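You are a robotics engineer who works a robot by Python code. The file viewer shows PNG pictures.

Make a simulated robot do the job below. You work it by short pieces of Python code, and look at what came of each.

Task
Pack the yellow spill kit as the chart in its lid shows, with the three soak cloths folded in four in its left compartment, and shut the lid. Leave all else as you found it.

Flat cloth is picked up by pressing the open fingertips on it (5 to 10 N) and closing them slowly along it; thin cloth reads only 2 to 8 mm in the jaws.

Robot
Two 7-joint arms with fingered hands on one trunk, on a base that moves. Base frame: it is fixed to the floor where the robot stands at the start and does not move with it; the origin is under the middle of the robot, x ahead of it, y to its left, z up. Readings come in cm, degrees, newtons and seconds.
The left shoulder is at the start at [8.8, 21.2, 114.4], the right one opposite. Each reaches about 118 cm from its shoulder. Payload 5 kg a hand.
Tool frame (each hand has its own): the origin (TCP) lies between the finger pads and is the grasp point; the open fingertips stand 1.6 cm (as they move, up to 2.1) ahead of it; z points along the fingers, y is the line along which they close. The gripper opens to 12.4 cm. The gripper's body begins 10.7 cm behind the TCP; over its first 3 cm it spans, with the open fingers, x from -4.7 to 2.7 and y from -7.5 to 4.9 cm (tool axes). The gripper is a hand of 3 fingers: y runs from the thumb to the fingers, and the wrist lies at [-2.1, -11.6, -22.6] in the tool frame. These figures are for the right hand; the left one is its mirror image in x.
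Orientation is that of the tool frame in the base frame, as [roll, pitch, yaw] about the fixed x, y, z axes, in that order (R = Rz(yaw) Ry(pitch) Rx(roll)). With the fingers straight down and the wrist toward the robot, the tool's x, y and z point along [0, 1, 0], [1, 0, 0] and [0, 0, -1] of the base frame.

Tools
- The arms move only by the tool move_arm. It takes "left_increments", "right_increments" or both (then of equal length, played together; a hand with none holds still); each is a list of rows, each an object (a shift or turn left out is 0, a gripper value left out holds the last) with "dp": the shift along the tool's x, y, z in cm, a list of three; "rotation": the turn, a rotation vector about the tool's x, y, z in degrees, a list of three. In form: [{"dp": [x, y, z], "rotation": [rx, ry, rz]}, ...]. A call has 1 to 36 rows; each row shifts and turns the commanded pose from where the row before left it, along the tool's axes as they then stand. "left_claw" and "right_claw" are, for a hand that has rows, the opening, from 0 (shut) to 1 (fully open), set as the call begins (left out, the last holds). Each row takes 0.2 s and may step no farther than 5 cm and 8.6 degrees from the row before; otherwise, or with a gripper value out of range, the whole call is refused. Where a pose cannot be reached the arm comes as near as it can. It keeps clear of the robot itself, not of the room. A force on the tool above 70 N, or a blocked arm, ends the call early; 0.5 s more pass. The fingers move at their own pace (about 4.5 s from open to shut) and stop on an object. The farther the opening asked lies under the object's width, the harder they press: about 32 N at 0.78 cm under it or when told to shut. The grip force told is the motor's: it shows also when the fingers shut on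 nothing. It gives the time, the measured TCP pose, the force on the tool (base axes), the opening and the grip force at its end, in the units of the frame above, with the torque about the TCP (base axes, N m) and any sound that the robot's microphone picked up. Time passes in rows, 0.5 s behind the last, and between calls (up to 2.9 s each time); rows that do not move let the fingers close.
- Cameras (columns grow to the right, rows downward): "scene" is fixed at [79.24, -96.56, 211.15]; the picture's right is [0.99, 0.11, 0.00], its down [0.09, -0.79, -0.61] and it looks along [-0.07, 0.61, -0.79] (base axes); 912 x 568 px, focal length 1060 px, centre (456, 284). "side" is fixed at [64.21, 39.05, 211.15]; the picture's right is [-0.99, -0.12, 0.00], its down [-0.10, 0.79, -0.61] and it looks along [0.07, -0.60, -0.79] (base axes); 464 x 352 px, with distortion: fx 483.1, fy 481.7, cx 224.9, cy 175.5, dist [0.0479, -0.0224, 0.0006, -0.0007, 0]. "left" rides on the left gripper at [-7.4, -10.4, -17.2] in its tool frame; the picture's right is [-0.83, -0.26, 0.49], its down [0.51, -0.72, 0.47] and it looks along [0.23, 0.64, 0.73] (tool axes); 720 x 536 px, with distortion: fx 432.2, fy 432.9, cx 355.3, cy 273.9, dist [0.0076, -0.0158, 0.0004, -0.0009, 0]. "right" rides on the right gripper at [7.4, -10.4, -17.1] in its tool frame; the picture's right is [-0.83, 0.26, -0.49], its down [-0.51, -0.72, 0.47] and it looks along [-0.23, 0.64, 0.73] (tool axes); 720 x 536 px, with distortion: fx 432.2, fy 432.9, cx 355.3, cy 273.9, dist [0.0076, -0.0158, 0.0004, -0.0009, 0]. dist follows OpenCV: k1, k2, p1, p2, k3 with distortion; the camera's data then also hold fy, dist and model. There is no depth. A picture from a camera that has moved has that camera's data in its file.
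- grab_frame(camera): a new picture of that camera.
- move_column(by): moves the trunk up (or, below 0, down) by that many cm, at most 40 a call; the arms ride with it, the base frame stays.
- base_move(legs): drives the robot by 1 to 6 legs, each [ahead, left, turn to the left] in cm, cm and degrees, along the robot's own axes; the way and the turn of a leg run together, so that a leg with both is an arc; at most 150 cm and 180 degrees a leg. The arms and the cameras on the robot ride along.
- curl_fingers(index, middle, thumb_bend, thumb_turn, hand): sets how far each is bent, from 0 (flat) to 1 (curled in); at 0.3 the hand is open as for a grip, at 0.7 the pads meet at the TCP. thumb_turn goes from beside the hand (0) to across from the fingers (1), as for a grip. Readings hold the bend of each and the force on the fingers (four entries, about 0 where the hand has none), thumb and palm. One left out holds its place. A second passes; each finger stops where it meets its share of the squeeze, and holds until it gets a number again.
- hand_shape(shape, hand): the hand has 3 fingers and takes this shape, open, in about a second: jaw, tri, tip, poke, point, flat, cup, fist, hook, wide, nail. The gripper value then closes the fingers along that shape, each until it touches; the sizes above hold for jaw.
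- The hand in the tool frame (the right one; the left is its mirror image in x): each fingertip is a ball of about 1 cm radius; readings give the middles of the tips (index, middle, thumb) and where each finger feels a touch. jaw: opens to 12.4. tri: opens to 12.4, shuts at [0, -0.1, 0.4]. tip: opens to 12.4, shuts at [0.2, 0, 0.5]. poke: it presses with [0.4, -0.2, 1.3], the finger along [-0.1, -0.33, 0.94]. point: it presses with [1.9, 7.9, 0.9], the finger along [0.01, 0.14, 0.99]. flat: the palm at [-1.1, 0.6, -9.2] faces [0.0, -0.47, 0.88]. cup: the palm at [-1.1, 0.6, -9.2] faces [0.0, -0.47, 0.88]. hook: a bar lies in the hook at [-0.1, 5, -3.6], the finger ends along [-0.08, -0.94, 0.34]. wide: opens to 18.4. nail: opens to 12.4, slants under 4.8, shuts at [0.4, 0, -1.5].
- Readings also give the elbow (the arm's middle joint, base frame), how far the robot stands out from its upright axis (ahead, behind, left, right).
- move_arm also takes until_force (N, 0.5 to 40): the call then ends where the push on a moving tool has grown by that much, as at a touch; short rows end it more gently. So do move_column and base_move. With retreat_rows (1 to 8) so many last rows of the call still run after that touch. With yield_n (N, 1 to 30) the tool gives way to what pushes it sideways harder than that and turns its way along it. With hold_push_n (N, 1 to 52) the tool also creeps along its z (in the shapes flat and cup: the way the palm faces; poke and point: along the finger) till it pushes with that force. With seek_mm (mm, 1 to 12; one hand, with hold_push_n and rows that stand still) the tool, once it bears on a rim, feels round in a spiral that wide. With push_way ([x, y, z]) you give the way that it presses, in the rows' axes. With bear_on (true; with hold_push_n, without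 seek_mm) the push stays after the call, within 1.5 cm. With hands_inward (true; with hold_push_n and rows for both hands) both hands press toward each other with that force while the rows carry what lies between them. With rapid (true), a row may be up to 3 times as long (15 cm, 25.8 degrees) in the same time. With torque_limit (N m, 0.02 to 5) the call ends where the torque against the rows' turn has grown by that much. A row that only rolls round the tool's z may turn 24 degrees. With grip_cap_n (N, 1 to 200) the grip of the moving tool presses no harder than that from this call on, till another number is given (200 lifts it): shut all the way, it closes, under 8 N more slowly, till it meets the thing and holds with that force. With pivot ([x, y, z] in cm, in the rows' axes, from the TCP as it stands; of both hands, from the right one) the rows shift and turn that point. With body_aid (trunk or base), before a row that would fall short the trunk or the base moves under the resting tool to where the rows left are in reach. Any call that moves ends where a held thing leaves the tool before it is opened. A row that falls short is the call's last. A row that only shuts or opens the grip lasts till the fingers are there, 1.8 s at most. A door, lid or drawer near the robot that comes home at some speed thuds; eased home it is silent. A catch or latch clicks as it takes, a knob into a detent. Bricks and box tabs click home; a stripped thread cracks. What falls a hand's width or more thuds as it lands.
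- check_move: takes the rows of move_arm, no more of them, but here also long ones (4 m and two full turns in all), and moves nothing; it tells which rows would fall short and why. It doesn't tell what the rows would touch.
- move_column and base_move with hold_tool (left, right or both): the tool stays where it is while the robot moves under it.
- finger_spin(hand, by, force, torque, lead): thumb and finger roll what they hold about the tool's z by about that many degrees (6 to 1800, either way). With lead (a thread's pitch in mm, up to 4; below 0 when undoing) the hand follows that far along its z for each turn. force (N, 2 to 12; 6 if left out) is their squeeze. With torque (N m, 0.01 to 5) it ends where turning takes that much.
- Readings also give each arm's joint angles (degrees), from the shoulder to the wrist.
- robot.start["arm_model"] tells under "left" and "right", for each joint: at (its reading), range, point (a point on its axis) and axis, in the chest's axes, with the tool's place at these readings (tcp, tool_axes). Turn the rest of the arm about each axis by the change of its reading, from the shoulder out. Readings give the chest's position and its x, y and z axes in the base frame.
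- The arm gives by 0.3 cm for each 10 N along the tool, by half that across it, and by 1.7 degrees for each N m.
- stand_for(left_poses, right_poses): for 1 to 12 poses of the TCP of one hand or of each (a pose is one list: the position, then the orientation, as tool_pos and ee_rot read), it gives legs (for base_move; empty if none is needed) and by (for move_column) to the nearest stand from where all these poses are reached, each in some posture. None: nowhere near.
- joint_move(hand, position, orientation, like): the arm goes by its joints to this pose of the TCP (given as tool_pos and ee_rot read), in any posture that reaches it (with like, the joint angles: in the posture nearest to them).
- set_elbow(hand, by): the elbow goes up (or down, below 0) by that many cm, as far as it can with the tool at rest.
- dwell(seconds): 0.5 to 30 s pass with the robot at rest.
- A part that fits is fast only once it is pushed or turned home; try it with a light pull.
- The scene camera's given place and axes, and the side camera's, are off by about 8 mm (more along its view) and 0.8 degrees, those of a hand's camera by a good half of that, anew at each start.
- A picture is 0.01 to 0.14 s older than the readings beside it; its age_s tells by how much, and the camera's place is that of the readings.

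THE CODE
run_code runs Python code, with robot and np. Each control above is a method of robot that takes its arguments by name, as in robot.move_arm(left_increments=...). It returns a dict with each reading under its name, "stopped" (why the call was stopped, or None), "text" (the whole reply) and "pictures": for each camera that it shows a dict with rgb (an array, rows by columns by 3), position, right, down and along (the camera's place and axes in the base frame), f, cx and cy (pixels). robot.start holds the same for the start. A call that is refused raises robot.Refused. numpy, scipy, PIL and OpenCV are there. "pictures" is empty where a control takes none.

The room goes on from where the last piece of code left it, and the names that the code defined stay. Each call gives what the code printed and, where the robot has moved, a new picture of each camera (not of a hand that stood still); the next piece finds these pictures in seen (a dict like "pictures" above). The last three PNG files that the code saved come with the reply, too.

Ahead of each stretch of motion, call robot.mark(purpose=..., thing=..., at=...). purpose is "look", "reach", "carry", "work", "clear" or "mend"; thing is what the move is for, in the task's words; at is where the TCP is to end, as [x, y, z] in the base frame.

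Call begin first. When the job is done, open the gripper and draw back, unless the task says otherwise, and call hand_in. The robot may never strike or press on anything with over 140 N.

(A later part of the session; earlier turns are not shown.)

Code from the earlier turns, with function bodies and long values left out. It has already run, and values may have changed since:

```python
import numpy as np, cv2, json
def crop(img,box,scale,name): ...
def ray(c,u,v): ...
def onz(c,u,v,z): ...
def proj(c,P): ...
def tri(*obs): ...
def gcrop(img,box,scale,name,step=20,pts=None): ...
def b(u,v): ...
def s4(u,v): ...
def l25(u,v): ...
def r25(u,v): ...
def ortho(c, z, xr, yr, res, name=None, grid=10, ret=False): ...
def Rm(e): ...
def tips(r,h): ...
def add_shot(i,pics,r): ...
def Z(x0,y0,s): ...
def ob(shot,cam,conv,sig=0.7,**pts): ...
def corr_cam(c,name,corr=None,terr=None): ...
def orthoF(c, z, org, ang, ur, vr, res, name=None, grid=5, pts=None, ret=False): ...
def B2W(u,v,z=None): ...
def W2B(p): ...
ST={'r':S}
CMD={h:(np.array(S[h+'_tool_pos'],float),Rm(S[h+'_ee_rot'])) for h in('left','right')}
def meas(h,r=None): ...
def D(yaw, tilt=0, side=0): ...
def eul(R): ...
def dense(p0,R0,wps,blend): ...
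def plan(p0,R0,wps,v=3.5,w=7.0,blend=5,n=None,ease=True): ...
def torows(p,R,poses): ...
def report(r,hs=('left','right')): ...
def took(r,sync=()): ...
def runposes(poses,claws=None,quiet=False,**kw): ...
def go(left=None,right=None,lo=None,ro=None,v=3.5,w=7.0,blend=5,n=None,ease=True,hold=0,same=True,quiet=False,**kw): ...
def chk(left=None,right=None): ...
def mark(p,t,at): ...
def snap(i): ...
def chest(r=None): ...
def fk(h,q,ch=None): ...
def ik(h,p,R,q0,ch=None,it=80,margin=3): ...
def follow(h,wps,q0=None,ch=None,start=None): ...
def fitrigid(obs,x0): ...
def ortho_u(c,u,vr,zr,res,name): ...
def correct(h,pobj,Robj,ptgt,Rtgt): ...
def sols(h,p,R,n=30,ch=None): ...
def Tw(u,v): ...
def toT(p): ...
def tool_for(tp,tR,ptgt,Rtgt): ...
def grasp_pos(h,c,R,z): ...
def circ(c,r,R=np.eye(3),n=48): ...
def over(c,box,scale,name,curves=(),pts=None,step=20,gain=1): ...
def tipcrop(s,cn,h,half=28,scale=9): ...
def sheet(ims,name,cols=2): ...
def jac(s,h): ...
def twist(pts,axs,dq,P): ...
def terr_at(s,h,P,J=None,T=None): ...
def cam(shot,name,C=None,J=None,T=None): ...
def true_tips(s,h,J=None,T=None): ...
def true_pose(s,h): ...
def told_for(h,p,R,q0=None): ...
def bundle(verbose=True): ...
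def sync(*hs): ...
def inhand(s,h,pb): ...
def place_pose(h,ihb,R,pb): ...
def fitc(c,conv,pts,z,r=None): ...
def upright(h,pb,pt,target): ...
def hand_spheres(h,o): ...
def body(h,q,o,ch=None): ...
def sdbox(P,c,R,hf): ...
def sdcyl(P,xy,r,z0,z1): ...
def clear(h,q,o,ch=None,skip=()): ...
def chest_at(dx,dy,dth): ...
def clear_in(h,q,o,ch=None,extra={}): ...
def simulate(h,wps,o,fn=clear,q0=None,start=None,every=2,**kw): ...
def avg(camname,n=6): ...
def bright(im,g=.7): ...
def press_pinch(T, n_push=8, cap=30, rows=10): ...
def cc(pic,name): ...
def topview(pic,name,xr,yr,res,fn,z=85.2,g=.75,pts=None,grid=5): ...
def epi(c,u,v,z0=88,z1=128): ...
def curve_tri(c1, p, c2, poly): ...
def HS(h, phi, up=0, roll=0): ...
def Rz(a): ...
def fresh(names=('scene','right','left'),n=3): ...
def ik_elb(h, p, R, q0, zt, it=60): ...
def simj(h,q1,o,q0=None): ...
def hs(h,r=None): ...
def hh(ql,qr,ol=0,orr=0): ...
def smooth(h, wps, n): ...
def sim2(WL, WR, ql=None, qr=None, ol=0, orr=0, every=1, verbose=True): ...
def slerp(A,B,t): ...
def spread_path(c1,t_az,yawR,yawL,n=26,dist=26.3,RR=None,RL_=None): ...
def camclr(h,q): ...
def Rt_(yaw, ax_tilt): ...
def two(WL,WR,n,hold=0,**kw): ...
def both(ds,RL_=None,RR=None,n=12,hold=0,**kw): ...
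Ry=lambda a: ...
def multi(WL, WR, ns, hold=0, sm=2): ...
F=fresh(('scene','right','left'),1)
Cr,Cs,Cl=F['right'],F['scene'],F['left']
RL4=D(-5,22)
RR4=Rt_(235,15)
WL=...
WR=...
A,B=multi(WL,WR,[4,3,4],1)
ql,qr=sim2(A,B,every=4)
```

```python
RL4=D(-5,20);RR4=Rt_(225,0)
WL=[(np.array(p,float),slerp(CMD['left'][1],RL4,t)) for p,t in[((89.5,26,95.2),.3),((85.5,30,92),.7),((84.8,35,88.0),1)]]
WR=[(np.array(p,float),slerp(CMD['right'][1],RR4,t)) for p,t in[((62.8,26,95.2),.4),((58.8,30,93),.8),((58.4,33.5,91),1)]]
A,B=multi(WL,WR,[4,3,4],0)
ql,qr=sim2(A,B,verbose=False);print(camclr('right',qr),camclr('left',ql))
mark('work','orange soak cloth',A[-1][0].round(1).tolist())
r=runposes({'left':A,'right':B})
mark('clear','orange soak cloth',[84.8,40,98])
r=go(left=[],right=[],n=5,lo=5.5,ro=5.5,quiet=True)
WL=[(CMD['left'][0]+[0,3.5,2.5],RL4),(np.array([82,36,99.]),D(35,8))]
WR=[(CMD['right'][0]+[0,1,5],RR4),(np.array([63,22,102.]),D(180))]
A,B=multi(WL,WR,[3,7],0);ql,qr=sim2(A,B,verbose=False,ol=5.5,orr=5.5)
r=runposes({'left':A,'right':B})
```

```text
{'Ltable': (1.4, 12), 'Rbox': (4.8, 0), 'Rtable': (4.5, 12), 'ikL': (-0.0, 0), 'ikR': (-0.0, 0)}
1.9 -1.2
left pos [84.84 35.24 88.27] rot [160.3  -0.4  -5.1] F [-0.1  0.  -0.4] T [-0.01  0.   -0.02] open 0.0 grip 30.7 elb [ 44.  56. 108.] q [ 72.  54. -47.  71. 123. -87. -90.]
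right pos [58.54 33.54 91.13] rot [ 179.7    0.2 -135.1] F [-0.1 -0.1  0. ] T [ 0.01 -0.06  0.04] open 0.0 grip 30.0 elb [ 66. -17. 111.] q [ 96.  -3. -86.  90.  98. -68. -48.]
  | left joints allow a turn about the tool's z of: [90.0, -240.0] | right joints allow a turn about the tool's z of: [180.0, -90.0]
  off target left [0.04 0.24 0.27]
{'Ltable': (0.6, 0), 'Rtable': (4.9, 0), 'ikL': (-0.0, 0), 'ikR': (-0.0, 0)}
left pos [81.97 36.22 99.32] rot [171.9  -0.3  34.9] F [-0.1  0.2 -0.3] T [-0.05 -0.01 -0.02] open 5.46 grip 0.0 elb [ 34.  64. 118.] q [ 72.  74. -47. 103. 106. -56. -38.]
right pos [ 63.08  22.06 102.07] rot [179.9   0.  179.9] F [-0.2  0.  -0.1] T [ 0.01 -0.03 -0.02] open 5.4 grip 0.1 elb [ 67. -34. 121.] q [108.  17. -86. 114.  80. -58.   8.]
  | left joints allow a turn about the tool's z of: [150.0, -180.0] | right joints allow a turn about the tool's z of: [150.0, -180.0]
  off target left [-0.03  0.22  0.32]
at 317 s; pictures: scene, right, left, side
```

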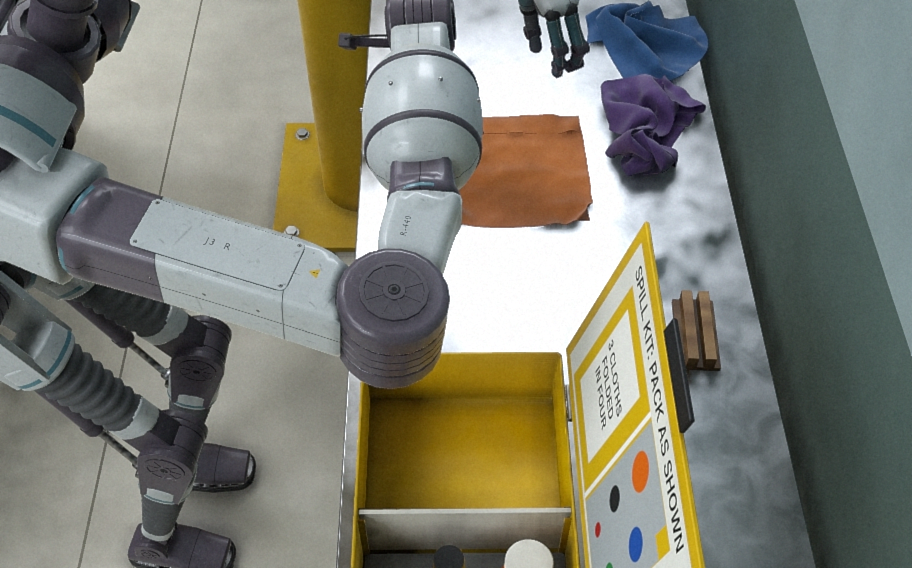

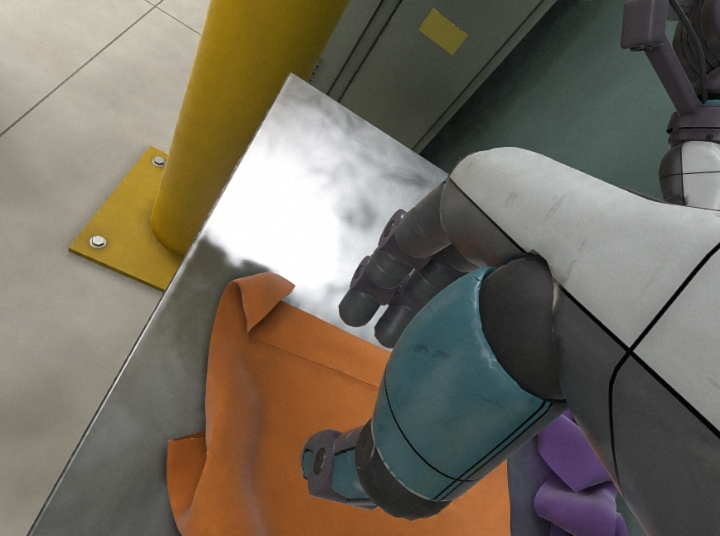

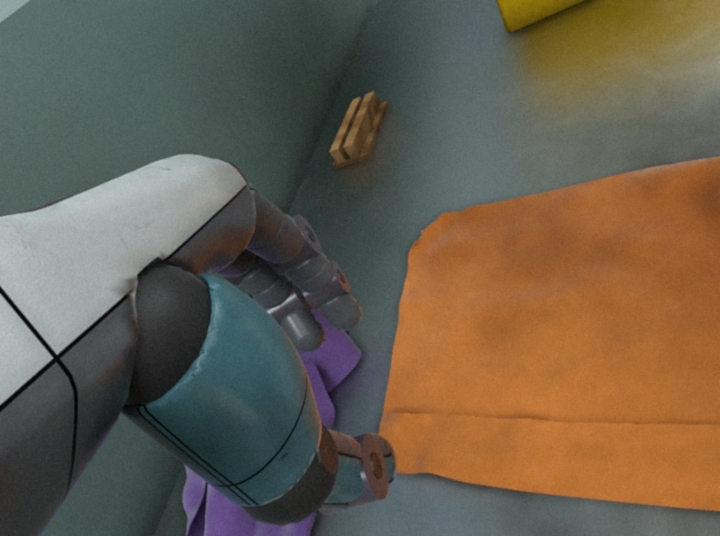

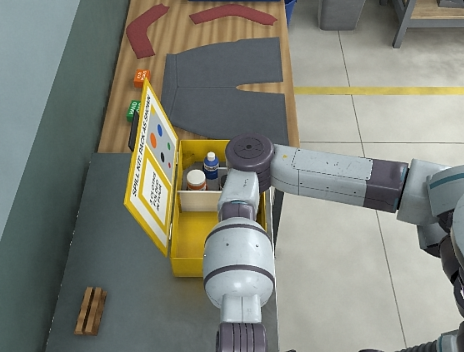

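```python
F=fresh(('scene','right','left'),2)
def tv(c,xr,yr,res,fn,z=85.2,g=.75,pts=None,grid=5):
    c=dict(c);c['rgb']=bright(c['rgb'],g);orthoF(c,z,(0,0),0,xr,yr,res,fn,grid=grid,pts=pts)
gcrop(bright(F['scene']['rgb'],.7),(450,100,620,240),7,'a.png',step=10)
gcrop(bright(F['left']['rgb'],.9),(350,150,720,536),3,'b.png',step=20)
gcrop(bright(F['right']['rgb'],.8),(140,250,420,536),4,'c.png',step=20)
Cr,Cs,Cl=F['right'],F['scene'],F['left']
print([onz(Cs,u,v,85.2).round(1).tolist() for u,v in[(579,116),(581,130),(592,203),(590,220),(560,224),(470,225),(490,117),(490,133)]])
```

```text
[[88.1, 37.4, 85.2], [88.5, 34.1, 85.2], [90.7, 17.7, 85.2], [90.4, 14.1, 85.2], [85.7, 12.8, 85.2], [71.7, 11.2, 85.2], [73.0, 35.7, 85.2], [73.3, 31.9, 85.2]]
at 317 s; pictures: a.png, b.png, c.png
```

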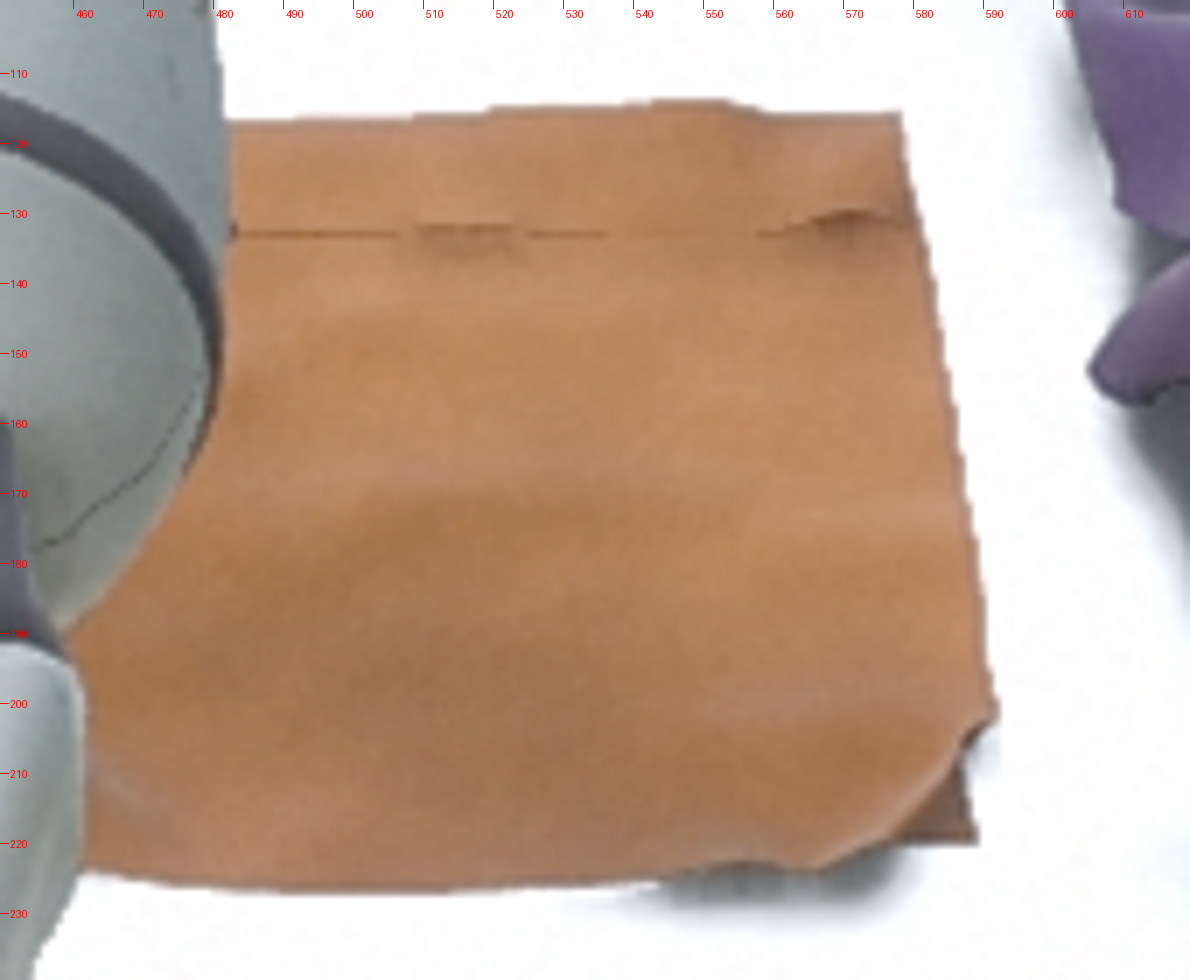

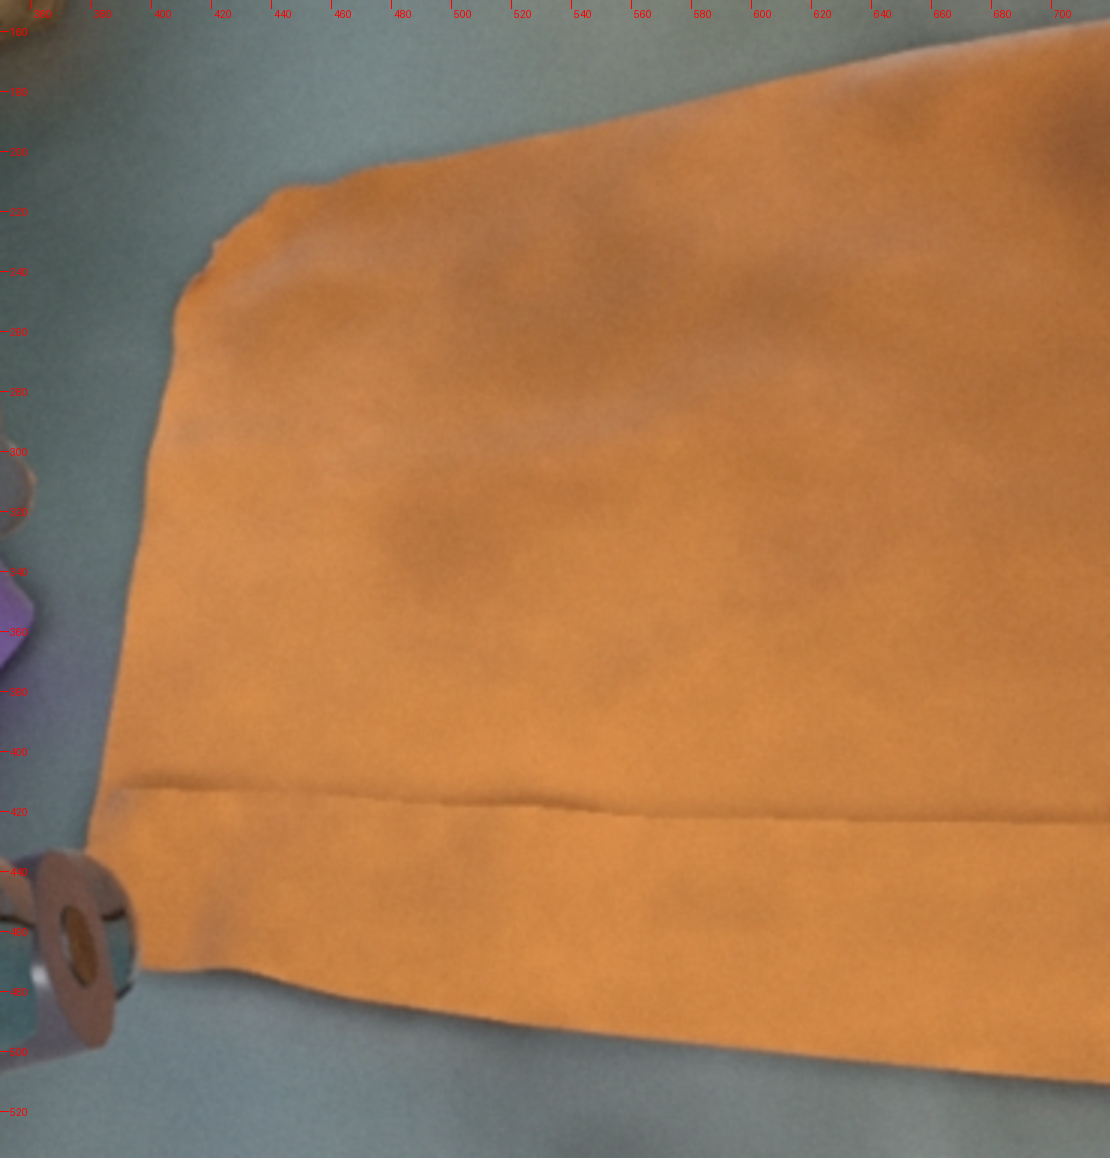

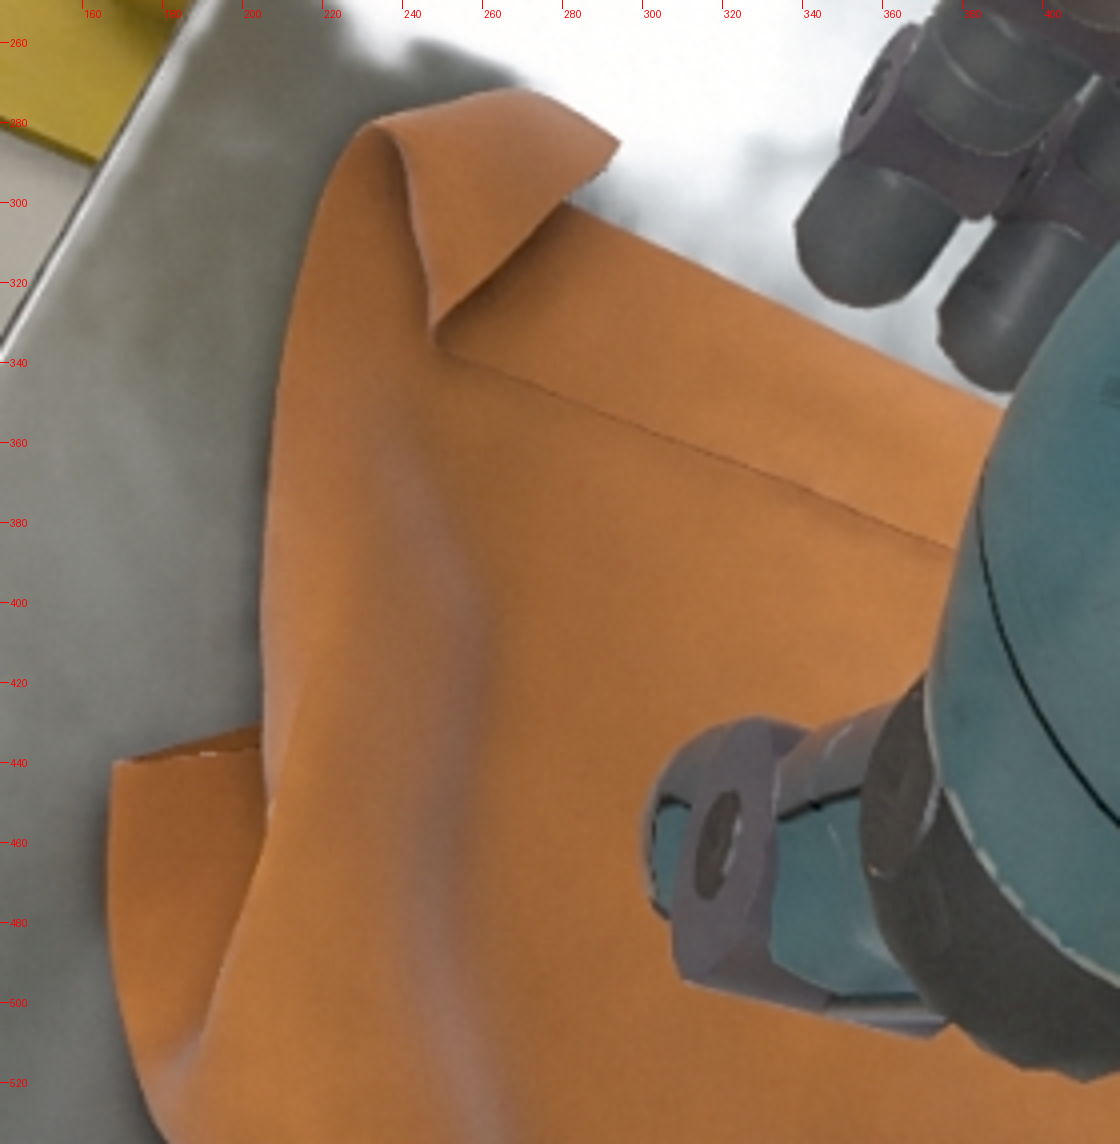

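```python
print([onz(Cl,u,v,85.35).round(1).tolist() for u,v in[(384,413),(450,415),(530,418),(600,423),(719,424)]],[onz(Cl,u,v,85.35).round(1).tolist() for u,v in[(397,473),(450,479),(530,492),(719,510)]])
print([onz(Cl,u,v,85.2).round(1).tolist() for u,v in[(380,425),(392,360),(400,300),(407,258),(480,203),(560,190),(640,170)]])
TC=86.6
def cf(o,a):
    a=np.radians(a);e1=np.array([np.cos(a),np.sin(a),0]);e2=np.array([-np.sin(a),np.cos(a),0]);o=np.array([o[0],o[1],0.])
    return lambda u,v,z:o+e1*u+e2*v+[0,0,z]
cC=cf((91.2,13.4),7)
pR=cC(-5.7,3.2,TC);pL=np.array([82.3,34.95,TC]);RLs=D(97,0,-7)
print(pR,RLs@np.array([1.6,3.7,.5])-RLs@np.array([-.9,3.7,.5]))
tR=told_for('right',pR,D(97));tL=told_for('left',pL,RLs);print(tR[0]-pR,tL[0]-pL)
WL=[(np.array([82.2,35.5,94]),slerp(CMD['left'][1],tL[1],.7)),(tL[0]+[0,0,1.5],tL[1])]
WR=[(np.array([79,14,96.]),slerp(CMD['right'][1],tR[1],.7)),(tR[0]+[0,0,1.0],tR[1])]
A,B=multi(WL,WR,[9,5],0);ql,qr=sim2(A,B,every=5,ol=5.5,orr=5.5)
```

```text
[[88.5, 33.4, 85.4], [82.9, 32.8, 85.4], [77.3, 32.2, 85.4], [73.3, 31.9, 85.4], [67.6, 31.1, 85.4]] [[86.0, 37.5, 85.4], [82.0, 37.0, 85.4], [76.8, 36.6, 85.4], [67.9, 35.5, 85.4]]
[[88.6, 34.4, 85.2], [89.3, 28.8, 85.2], [90.4, 22.7, 85.2], [91.1, 17.6, 85.2], [84.5, 11.5, 85.2], [77.2, 11.5, 85.2], [71.2, 10.6, 85.2]]
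[85.15 15.88 86.6 ] [-0.3   2.46 -0.3 ]
[ 0.11 -0.34 -0.06] [ 0.02  0.25 -0.03]
0 L [82. 36. 99.] [ 72.  74. -48. 103. 105. -55. -36.] [ 34.  64. 118.] R [ 63.  22. 102.] [108.  17. -86. 114.  79. -58.  10.] [ 67. -34. 121.] hh 13.5
5 L [82. 36. 96.] [ 71.  76. -52. 110.  84. -46.  -1.] [ 32.  65. 119.] R [72. 18. 99.] [106.  22. -87. 114.  60. -63.  40.] [ 66. -38. 120.] hh 12.6
10 L [82. 35. 93.] [ 69.  75. -53. 114.  60. -51.  37.] [ 33.  65. 117.] R [80. 14. 94.] [102.  21. -88. 108.  45. -74.  65.] [ 65. -37. 117.] hh 11.1
15 L [82. 35. 88.] [ 66.  71. -54. 114.  47. -57.  57.] [ 34.  64. 114.] R [85. 16. 88.] [ 98.  14. -90.  97.  37. -80.  80.] [ 66. -31. 113.] hh 2.8
{'Ltable': (1.4, 15), 'Rtable': (1.0, 15), 'hh': (2.8, 15), 'ikL': (-0.0, 0), 'ikR': (-0.0, 0)}
at 317 s; pictures: none, as the robot has not moved
```

```python
pR=cC(-5.7,3.0,TC);pL=np.array([82.3,34.4,TC])
tR=told_for('right',pR,D(103));tL=told_for('left',pL,D(95))
WL=[(np.array([82.2,35.5,94]),slerp(CMD['left'][1],tL[1],.7)),(tL[0]+[0,0,1.0],tL[1])]
WR=[(np.array([79,14,96.]),slerp(CMD['right'][1],tR[1],.7)),(tR[0]+[0,0,1.3],tR[1])]
A,B=multi(WL,WR,[8,5],0);ql,qr=sim2(A,B,verbose=False,ol=5.5,orr=5.5)
mark('reach','orange soak cloth corners',pR.round(1).tolist())
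r=runposes({'left':A,'right':B},quiet=True)
r=press_pinch({'right':tR});hs('right')
```

```text
{'Ltable': (1.1, 14), 'Rtable': (1.3, 14), 'hh': (1.7, 14), 'ikL': (-0.0, 0), 'ikR': (-0.0, 0)}
right pos [85.36 15.4  86.77] rot [179.9  -0.1 102.8] F [-0.1 -0.1  7.7] T [0.   0.05 0.  ] open 0.0 grip 29.2 elb [ 65. -32. 112.] q [ 97.  15. -89.  97.  36. -76.  74.]
  | right joints allow a turn about the tool's z of: [120.0, -210.0]
right [[0.99, 0.41, 0.49], [-1.74, 0.03, 0.45], [0.03, -1.11, 0.41]] [0.1, 0.0, 0.0, 0.1, 0.5, 0.0] [0.7, 0.72, 0.7, 1.0]
right open 0.0 grip 29.2 tips [[0.99, 0.41, 0.49], [-1.74, 0.03, 0.45], [0.03, -1.11, 0.41]] d 1.8 2.11 [0.1, 0.0, 0.0, 0.1, 0.5, 0.0]
at 328 s; pictures: scene, right, left, side
```

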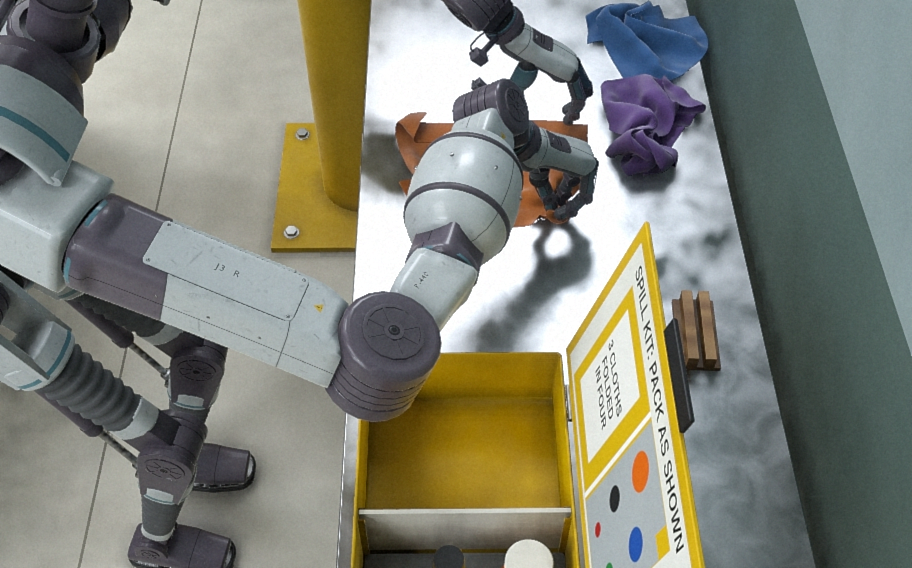

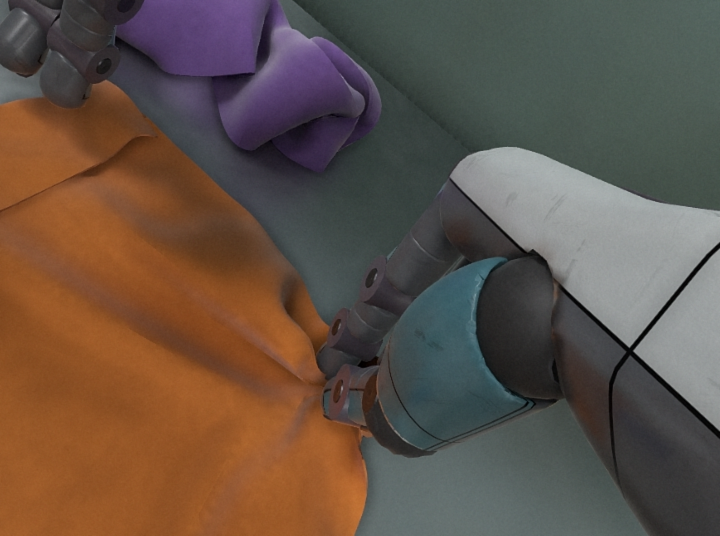

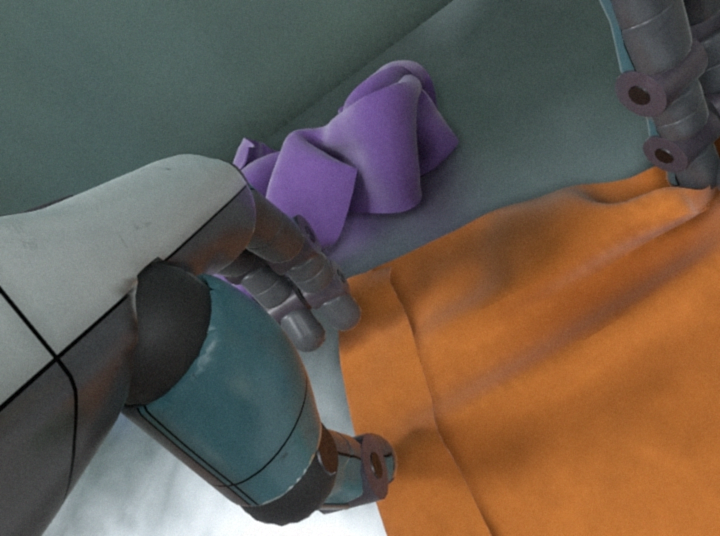

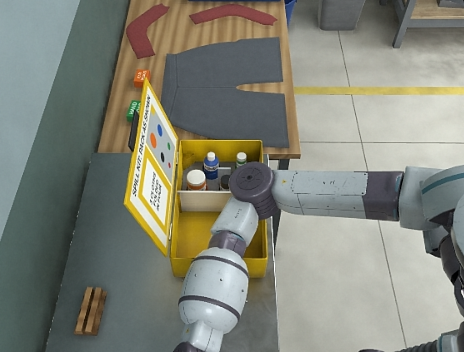

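```python
F=fresh(('left',),2);Cl=F['left']
print([onz(Cl,u,v,85.4).round(1).tolist() for u,v in[(393,263),(402,305),(418,355),(437,425),(492,535)]],[onz(Cl,u,v,85.35).round(1).tolist() for u,v in[(340,345),(352,420),(386,535)]])
print([onz(Cl,u,v,85.2).round(1).tolist() for u,v in[(352,278),(420,246),(500,208),(580,183)]])
print(tips(ST['r'],'left'))
gcrop(bright(Cl['rgb'],.9),(280,200,560,536),3,'b.png',step=20)
```

```text
[[89.1, 31.1, 85.4], [86.1, 31.4, 85.4], [83.0, 31.4, 85.4], [79.4, 31.5, 85.4], [74.8, 30.7, 85.4]] [[85.5, 35.6, 85.4], [81.2, 35.7, 85.4], [75.9, 35.1, 85.4]]
[[89.7, 34.0, 85.2], [89.5, 29.3, 85.2], [89.3, 24.4, 85.2], [88.3, 20.4, 85.2]]
[[86.06 34.3  87.47]
 [85.85 36.79 87.42]
 [78.51 34.48 87.5 ]]
at 328 s; pictures: b.png
```

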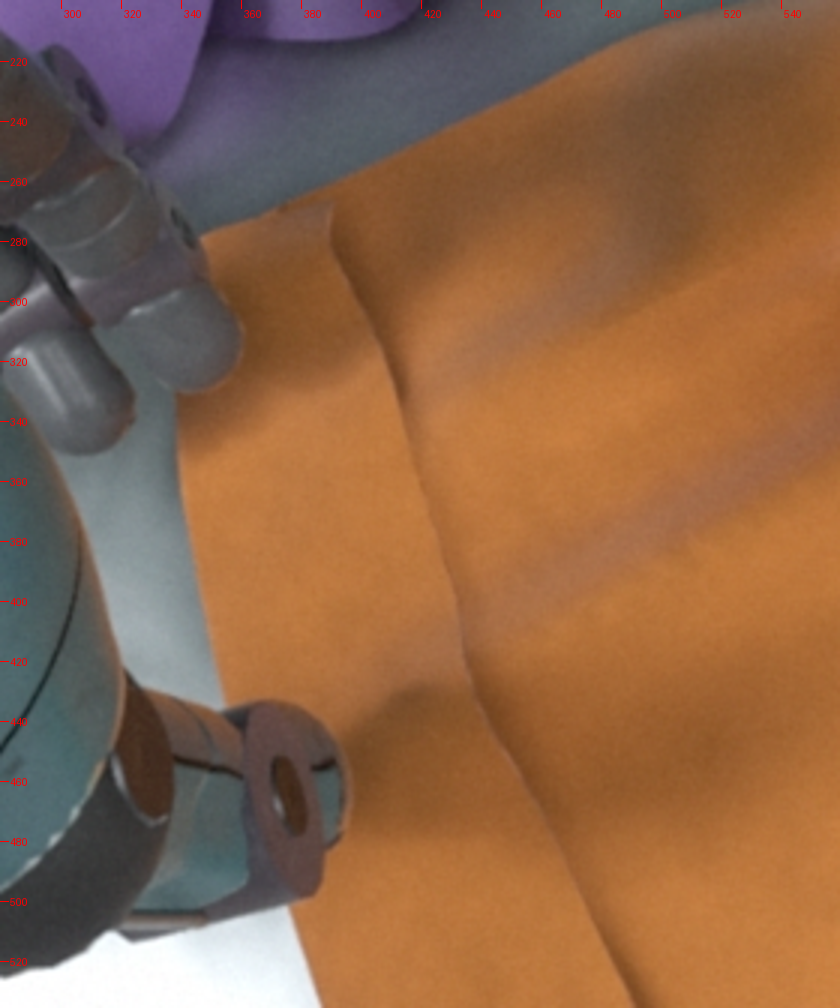

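```python
pL=np.array([82.9,33.0,TC+.1]);tL=told_for('left',pL,D(89))
mark('mend','orange soak cloth edge',[82.9,41,86.6])
r=go(left=[(tL[0]+[0,0,.7],tL[1])],v=1,quiet=True)
r=go(left=[(tL[0]+[0,0,-.6],tL[1])],v=.35,ease=False,until_force=2.5)
p0=CMD['left'][0].copy();R0=CMD['left'][1]
r=go(left=[(p0+[0,8,0],R0)],n=12,hold_push_n=3.5)
r=go(left=[(CMD['left'][0]+[0,.8,2.2],tL[1])],v=1,hold=1)
```

```text
STOPPED: stopped in row 4 (left hand): the force on the tool changed by as much as was asked; the commanded pose now lies on the row's line, as far along as the tool got
left pos [82.96 33.38 86.75] rot [179.6  -0.1  89.3] F [0.3 0.1 1.1] T [ 0.    0.07 -0.03] open 5.46 grip 0.0 elb [ 36.  62. 113.] q [ 67.  68. -55. 114.  44. -60.  49.]
  | left joints allow a turn about the tool's z of: [210.0, -120.0] | stopped in row 4 (left hand): the force on the tool changed by as much as was asked; the commanded pose now lies on the row's line, as far along as the tool got
  off target left [0.04 0.13 0.68]
left pos [82.89 41.46 86.6 ] rot [179.7   0.   89.4] F [ 0.2 -0.6  2.3] T [-0.03  0.17 -0.01] open 5.57 grip 0.1 elb [ 33.  64. 116.] q [ 65.  74. -54. 109.  50. -52.  41.]
  | left joints allow a turn about the tool's z of: [200.0, -130.0]
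left pos [82.92 42.25 88.7 ] rot [180.    0.   89.4] F [ 0.3  0.3 -0.2] T [-0.05  0.04 -0.05] open 5.54 grip 0.0 elb [ 32.  64. 117.] q [ 66.  75. -52. 110.  53. -54.  39.]
  | left joints allow a turn about the tool's z of: [200.0, -140.0]
at 334 s; pictures: scene, left, side
```

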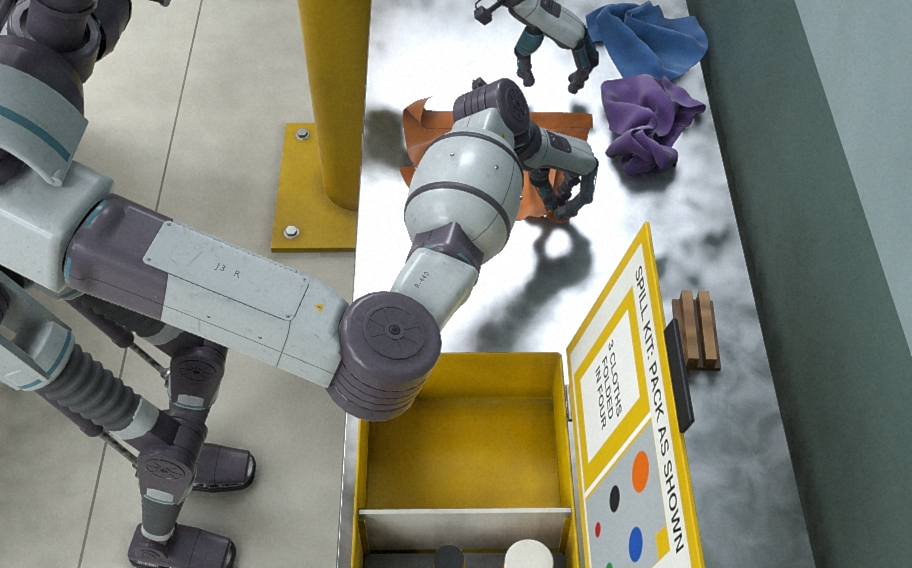

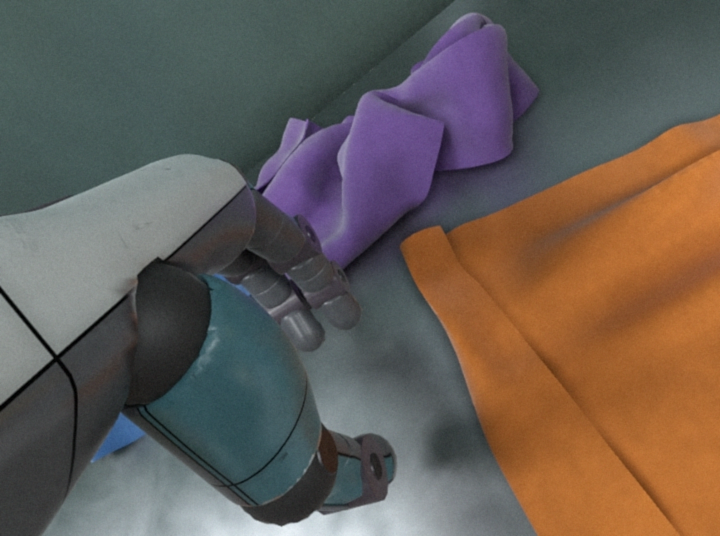

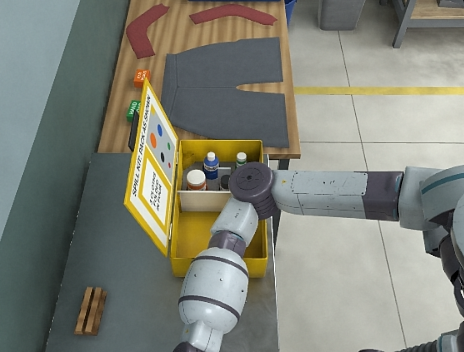

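```python
F=fresh(('left','right'),2);Cl=F['left']
print([onz(Cl,u,v,85.4).round(1).tolist() for u,v in[(441,226),(460,263),(500,310),(560,385),(678,535)]],[onz(Cl,u,v,85.35).round(1).tolist() for u,v in[(402,247),(420,290),(455,352),(480,430),(535,535)]])
gcrop(bright(Cl['rgb'],.9),(370,190,700,536),3.3,'b.png',step=20)
gcrop(bright(F['right']['rgb'],.8),(0,0,400,536),2,'a.png',step=20)
hs('right')
```

```text
[[90.5, 34.3, 85.4], [87.4, 34.6, 85.4], [83.7, 34.1, 85.4], [79.1, 33.7, 85.4], [73.0, 33.2, 85.4]] [[90.8, 37.0, 85.4], [87.3, 37.3, 85.4], [82.9, 37.1, 85.4], [79.0, 37.7, 85.4], [74.6, 37.6, 85.4]]
right open 0.0 grip 30.0 tips [[0.99, 0.41, 0.49], [-1.68, -0.09, 0.44], [0.03, -1.11, 0.41]] d 1.8 1.99 [0.1, 0.0, 0.0, 0.0, 0.0, 0.0]
at 334 s; pictures: b.png, a.png
```

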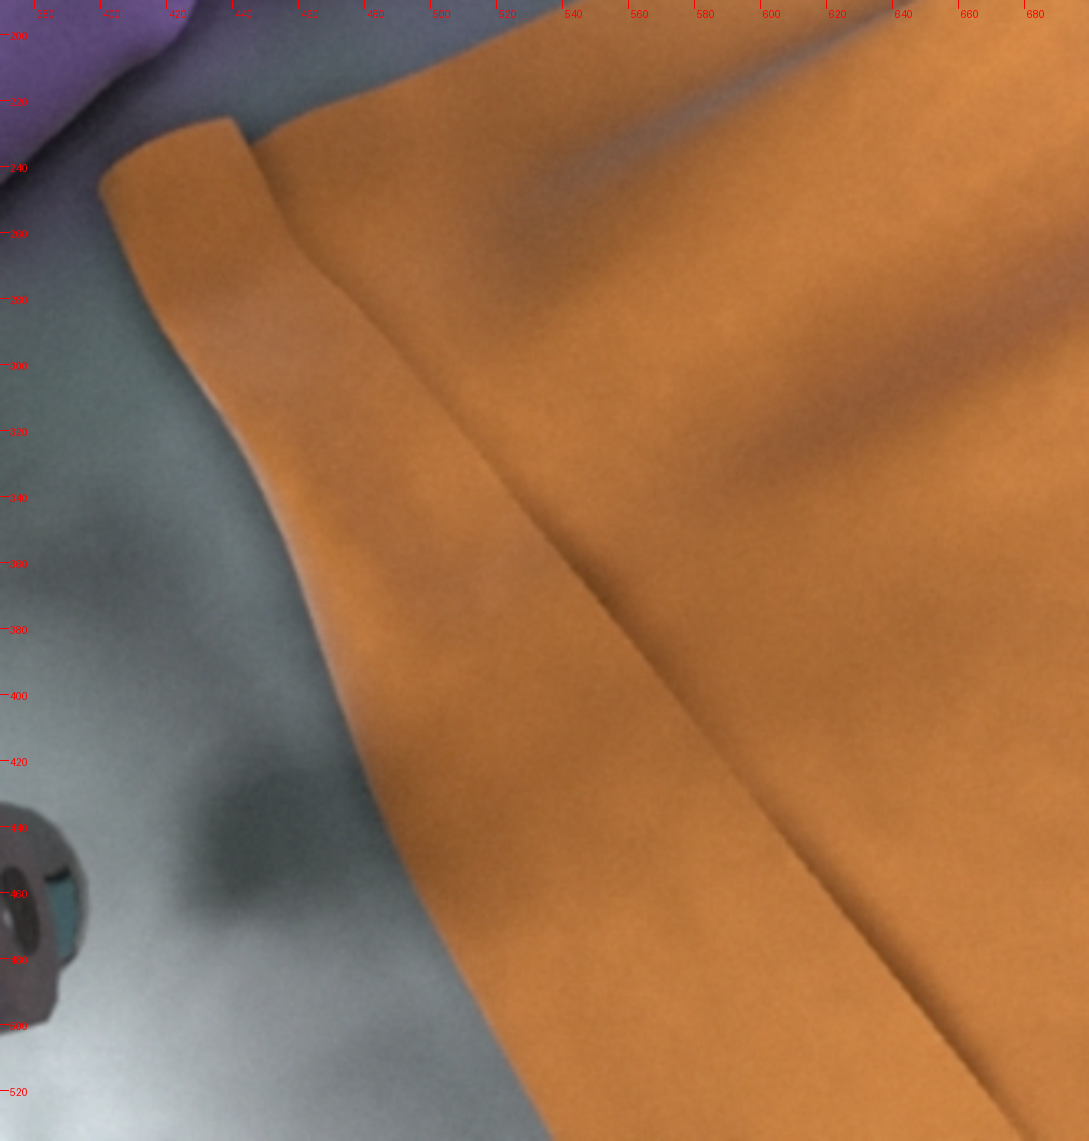

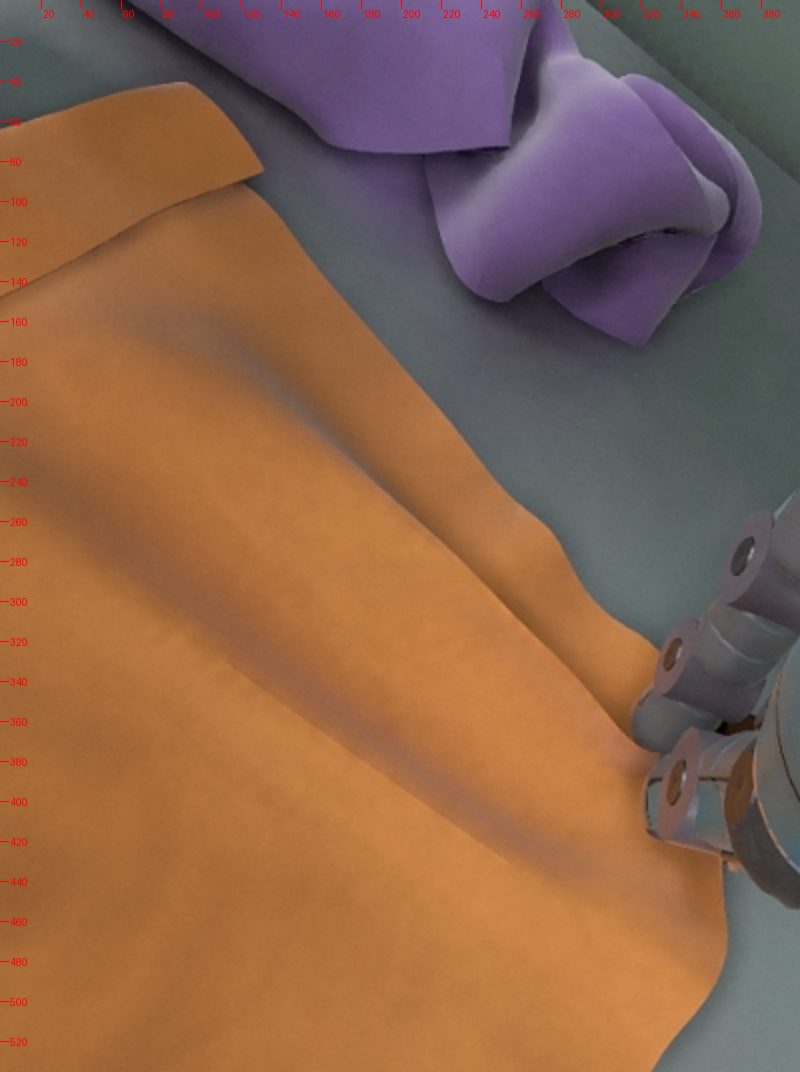

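```python
for yaw,sd,pt in[(160,60,(86,5,134)),(140,60,(86,5,134)),(160,50,(84,5,134))]:
    RH=D(yaw,0,sd)
    if RH[2,0]>0: RH=D(yaw,0,-sd)
    print(RH.round(2).T.tolist())
    WR=[(np.array([85,15.5,95.]),CMD['right'][1]),(np.array([84,12,115.]),slerp(CMD['right'][1],RH,.45)),(np.array(pt,float),RH)]
    RLh=HS('left',-95,-20)
    WL=[(np.array([82,43,95.]),CMD['left'][1]),(np.array([82,37,106.]),slerp(CMD['left'][1],RLh,.5)),(np.array([83,26,111.]),RLh)]
    A,B=multi(WL,WR,[4,9,11],0);ql,qr=sim2(A,B,every=6,ol=4.5);print(camclr('right',qr))
```

```text
[[-0.47, 0.17, -0.87], [0.34, 0.94, 0.0], [0.81, -0.3, -0.5]]
0 L [83. 42. 89.] [ 66.  75. -52. 110.  54. -54.  39.] [ 32.  65. 117.] R [85. 15. 87.] [ 97.  15. -89.  98.  37. -76.  74.] [ 65. -33. 112.] hh 10.5
6 L [82. 42. 97.] [ 70.  79. -49. 111.  69. -55.  35.] [ 30.  66. 120.] R [85. 15. 99.] [106.  16. -86. 103.  43. -83.  68.] [ 67. -33. 119.] hh 12.6
12 L [ 82.  38. 105.] [ 70.  81. -44. 107.  98. -48.  27.] [ 29.  66. 121.] R [ 84.  12. 113.] [118.  18. -86. 110.  46. -86.  51.] [ 67. -34. 130.] hh 20.3
18 L [ 82.  32. 108.] [ 66.  79. -42. 105. 118. -42.  22.] [ 30.  66. 119.] R [ 85.   9. 124.] [128.  22. -87. 115.  47. -81.  30.] [ 65. -38. 137.] hh 22.3
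24 L [ 83.  26. 111.] [ 60.  74. -37. 105. 134. -36.  16.] [ 32.  64. 116.] R [ 86.   5. 134.] [136.  29. -86. 117.  49. -72.   7.] [ 61. -43. 143.] hh 25.4
25 L [ 83.  26. 111.] [ 60.  73. -37. 105. 135. -36.  16.] [ 32.  64. 115.] R [ 86.   5. 134.] [136.  29. -86. 117.  50. -72.   6.] [ 61. -43. 143.] hh 25.6
{'Ltable': (2.7, 0), 'Rtable': (0.8, 0), 'ikL': (-0.0, 0), 'ikR': (-0.0, 0)}
6.2
[[-0.38, 0.32, -0.87], [0.64, 0.77, 0.0], [0.66, -0.56, -0.5]]
0 L [83. 42. 89.] [ 66.  75. -52. 110.  54. -54.  39.] [ 32.  65. 117.] R [85. 15. 87.] [ 97.  15. -89.  98.  37. -76.  74.] [ 65. -33. 112.] hh 10.5
6 L [82. 42. 97.] [ 70.  79. -49. 111.  69. -55.  35.] [ 30.  66. 120.] R [85. 15. 99.] [106.  15. -86. 103.  44. -85.  69.] [ 67. -32. 120.] hh 12.1
12 L [ 82.  38. 105.] [ 70.  81. -44. 107.  98. -48.  27.] [ 29.  66. 121.] R [ 84.  12. 113.] [119.  14. -86. 107.  48. -93.  55.] [ 67. -32. 130.] hh 17.4
18 L [ 82.  32. 108.] [ 66.  79. -42. 105. 118. -42.  22.] [ 30.  66. 119.] R [ 85.   9. 124.] [130.  16. -87. 109.  49. -94.  38.] [ 66. -33. 139.] hh 22.3
24 L [ 83.  26. 111.] [ 60.  74. -37. 105. 134. -36.  16.] [ 32.  64. 116.] R [ 86.   5. 134.] [138.  20. -89. 111.  48. -91.  20.] [ 63. -36. 145.] hh 25.2
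25 L [ 83.  26. 111.] [ 60.  73. -37. 105. 135. -36.  16.] [ 32.  64. 115.] R [ 86.   5. 134.] [139.  20. -89. 111.  48. -91.  19.] [ 62. -36. 145.] hh 25.3
{'Ltable': (2.7, 0), 'Rtable': (0.8, 0), 'ikL': (-0.0, 0), 'ikR': (-0.0, 0)}
6.5
[[-0.6, 0.22, -0.77], [0.34, 0.94, 0.0], [0.72, -0.26, -0.64]]
0 L [83. 42. 89.] [ 66.  75. -52. 110.  54. -54.  39.] [ 32.  65. 117.] R [85. 15. 87.] [ 97.  15. -89.  98.  37. -76.  74.] [ 65. -33. 112.] hh 10.5
6 L [82. 42. 97.] [ 70.  79. -49. 111.  69. -55.  35.] [ 30.  66. 120.] R [85. 15. 99.] [106.  16. -86. 103.  44. -83.  68.] [ 67. -33. 119.] hh 12.9
12 L [ 82.  38. 105.] [ 70.  81. -44. 107.  98. -48.  27.] [ 29.  66. 121.] R [ 84.  12. 113.] [117.  19. -84. 109.  49. -84.  50.] [ 67. -35. 129.] hh 20.9
18 L [ 82.  32. 108.] [ 66.  79. -42. 105. 118. -42.  22.] [ 30.  66. 119.] R [ 84.   9. 124.] [127.  23. -83. 113.  53. -80.  29.] [ 65. -39. 136.] hh 22.7
24 L [ 83.  26. 111.] [ 60.  74. -37. 105. 134. -36.  16.] [ 32.  64. 116.] R [ 84.   5. 134.] [134.  29. -81. 115.  59. -74.   6.] [ 61. -44. 141.] hh 26.1
25 L [ 83.  26. 111.] [ 60.  73. -37. 105. 135. -36.  16.] [ 32.  64. 115.] R [ 84.   5. 134.] [134.  29. -80. 115.  60. -74.   5.] [ 61. -44. 141.] hh 26.3
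{'Ltable': (2.7, 0), 'Rtable': (0.8, 0), 'ikL': (-0.0, 0), 'ikR': (-0.0, 0)}
5.9
at 334 s; pictures: none, as the robot has not moved
```

```python
def RHold(h,yaw,sd):
    R=D(yaw,0,sd);want=-1 if h=='right' else 1
    return R if R[2,0]*want>0 else D(yaw,0,-sd)
RH=RHold('right',160,58)
WR=[(np.array([85,15.5,95.]),CMD['right'][1]),(np.array([84,12,115.]),slerp(CMD['right'][1],RH,.5)),(np.array([85,5,134.]),RH)]
RLh=HS('left',-95,-22)
WL=[(np.array([82,43,95.]),CMD['left'][1]),(np.array([82,38,106.]),slerp(CMD['left'][1],RLh,.5)),(np.array([83,28,112.]),RLh)]
A,B=multi(WL,WR,[4,9,12],3,sm=4)
mark('work','orange soak cloth',[85,5,134])
r=runposes({'left':A,'right':B},{'left':4.2/12.4});hs('right')
```

```text
left pos [ 83.    28.03 111.85] rot [179.7  68.   84.9] F [-0.9  0.9 -0.2] T [-0.06 -0.04  0.06] open 4.2 grip 0.0 elb [ 31.  65. 117.] q [ 61.  75. -37. 104. 135. -38.  15.]
right pos [ 85.09   5.02 133.91] rot [179.4  58.1 159.6] F [-2.2  0.2 -0.6] T [ 0.   -0.27 -0.14] open 0.0 grip 29.6 elb [ 61. -44. 143.] q [136.  29. -85. 117.  51. -72.   7.]
  | left joints allow a turn about the tool's z of: [130.0, -170.0] | right joints allow a turn about the tool's z of: [80.0, -200.0]
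right open 0.0 grip 29.6 tips [[0.99, 0.41, 0.49], [-1.83, -0.04, 0.37], [-0.07, -0.99, 0.45]] d 1.76 2.0 [0.0, 0.1, 0.0, 0.0, 0.0, 0.0]
at 341 s; pictures: scene, right, left, side
```

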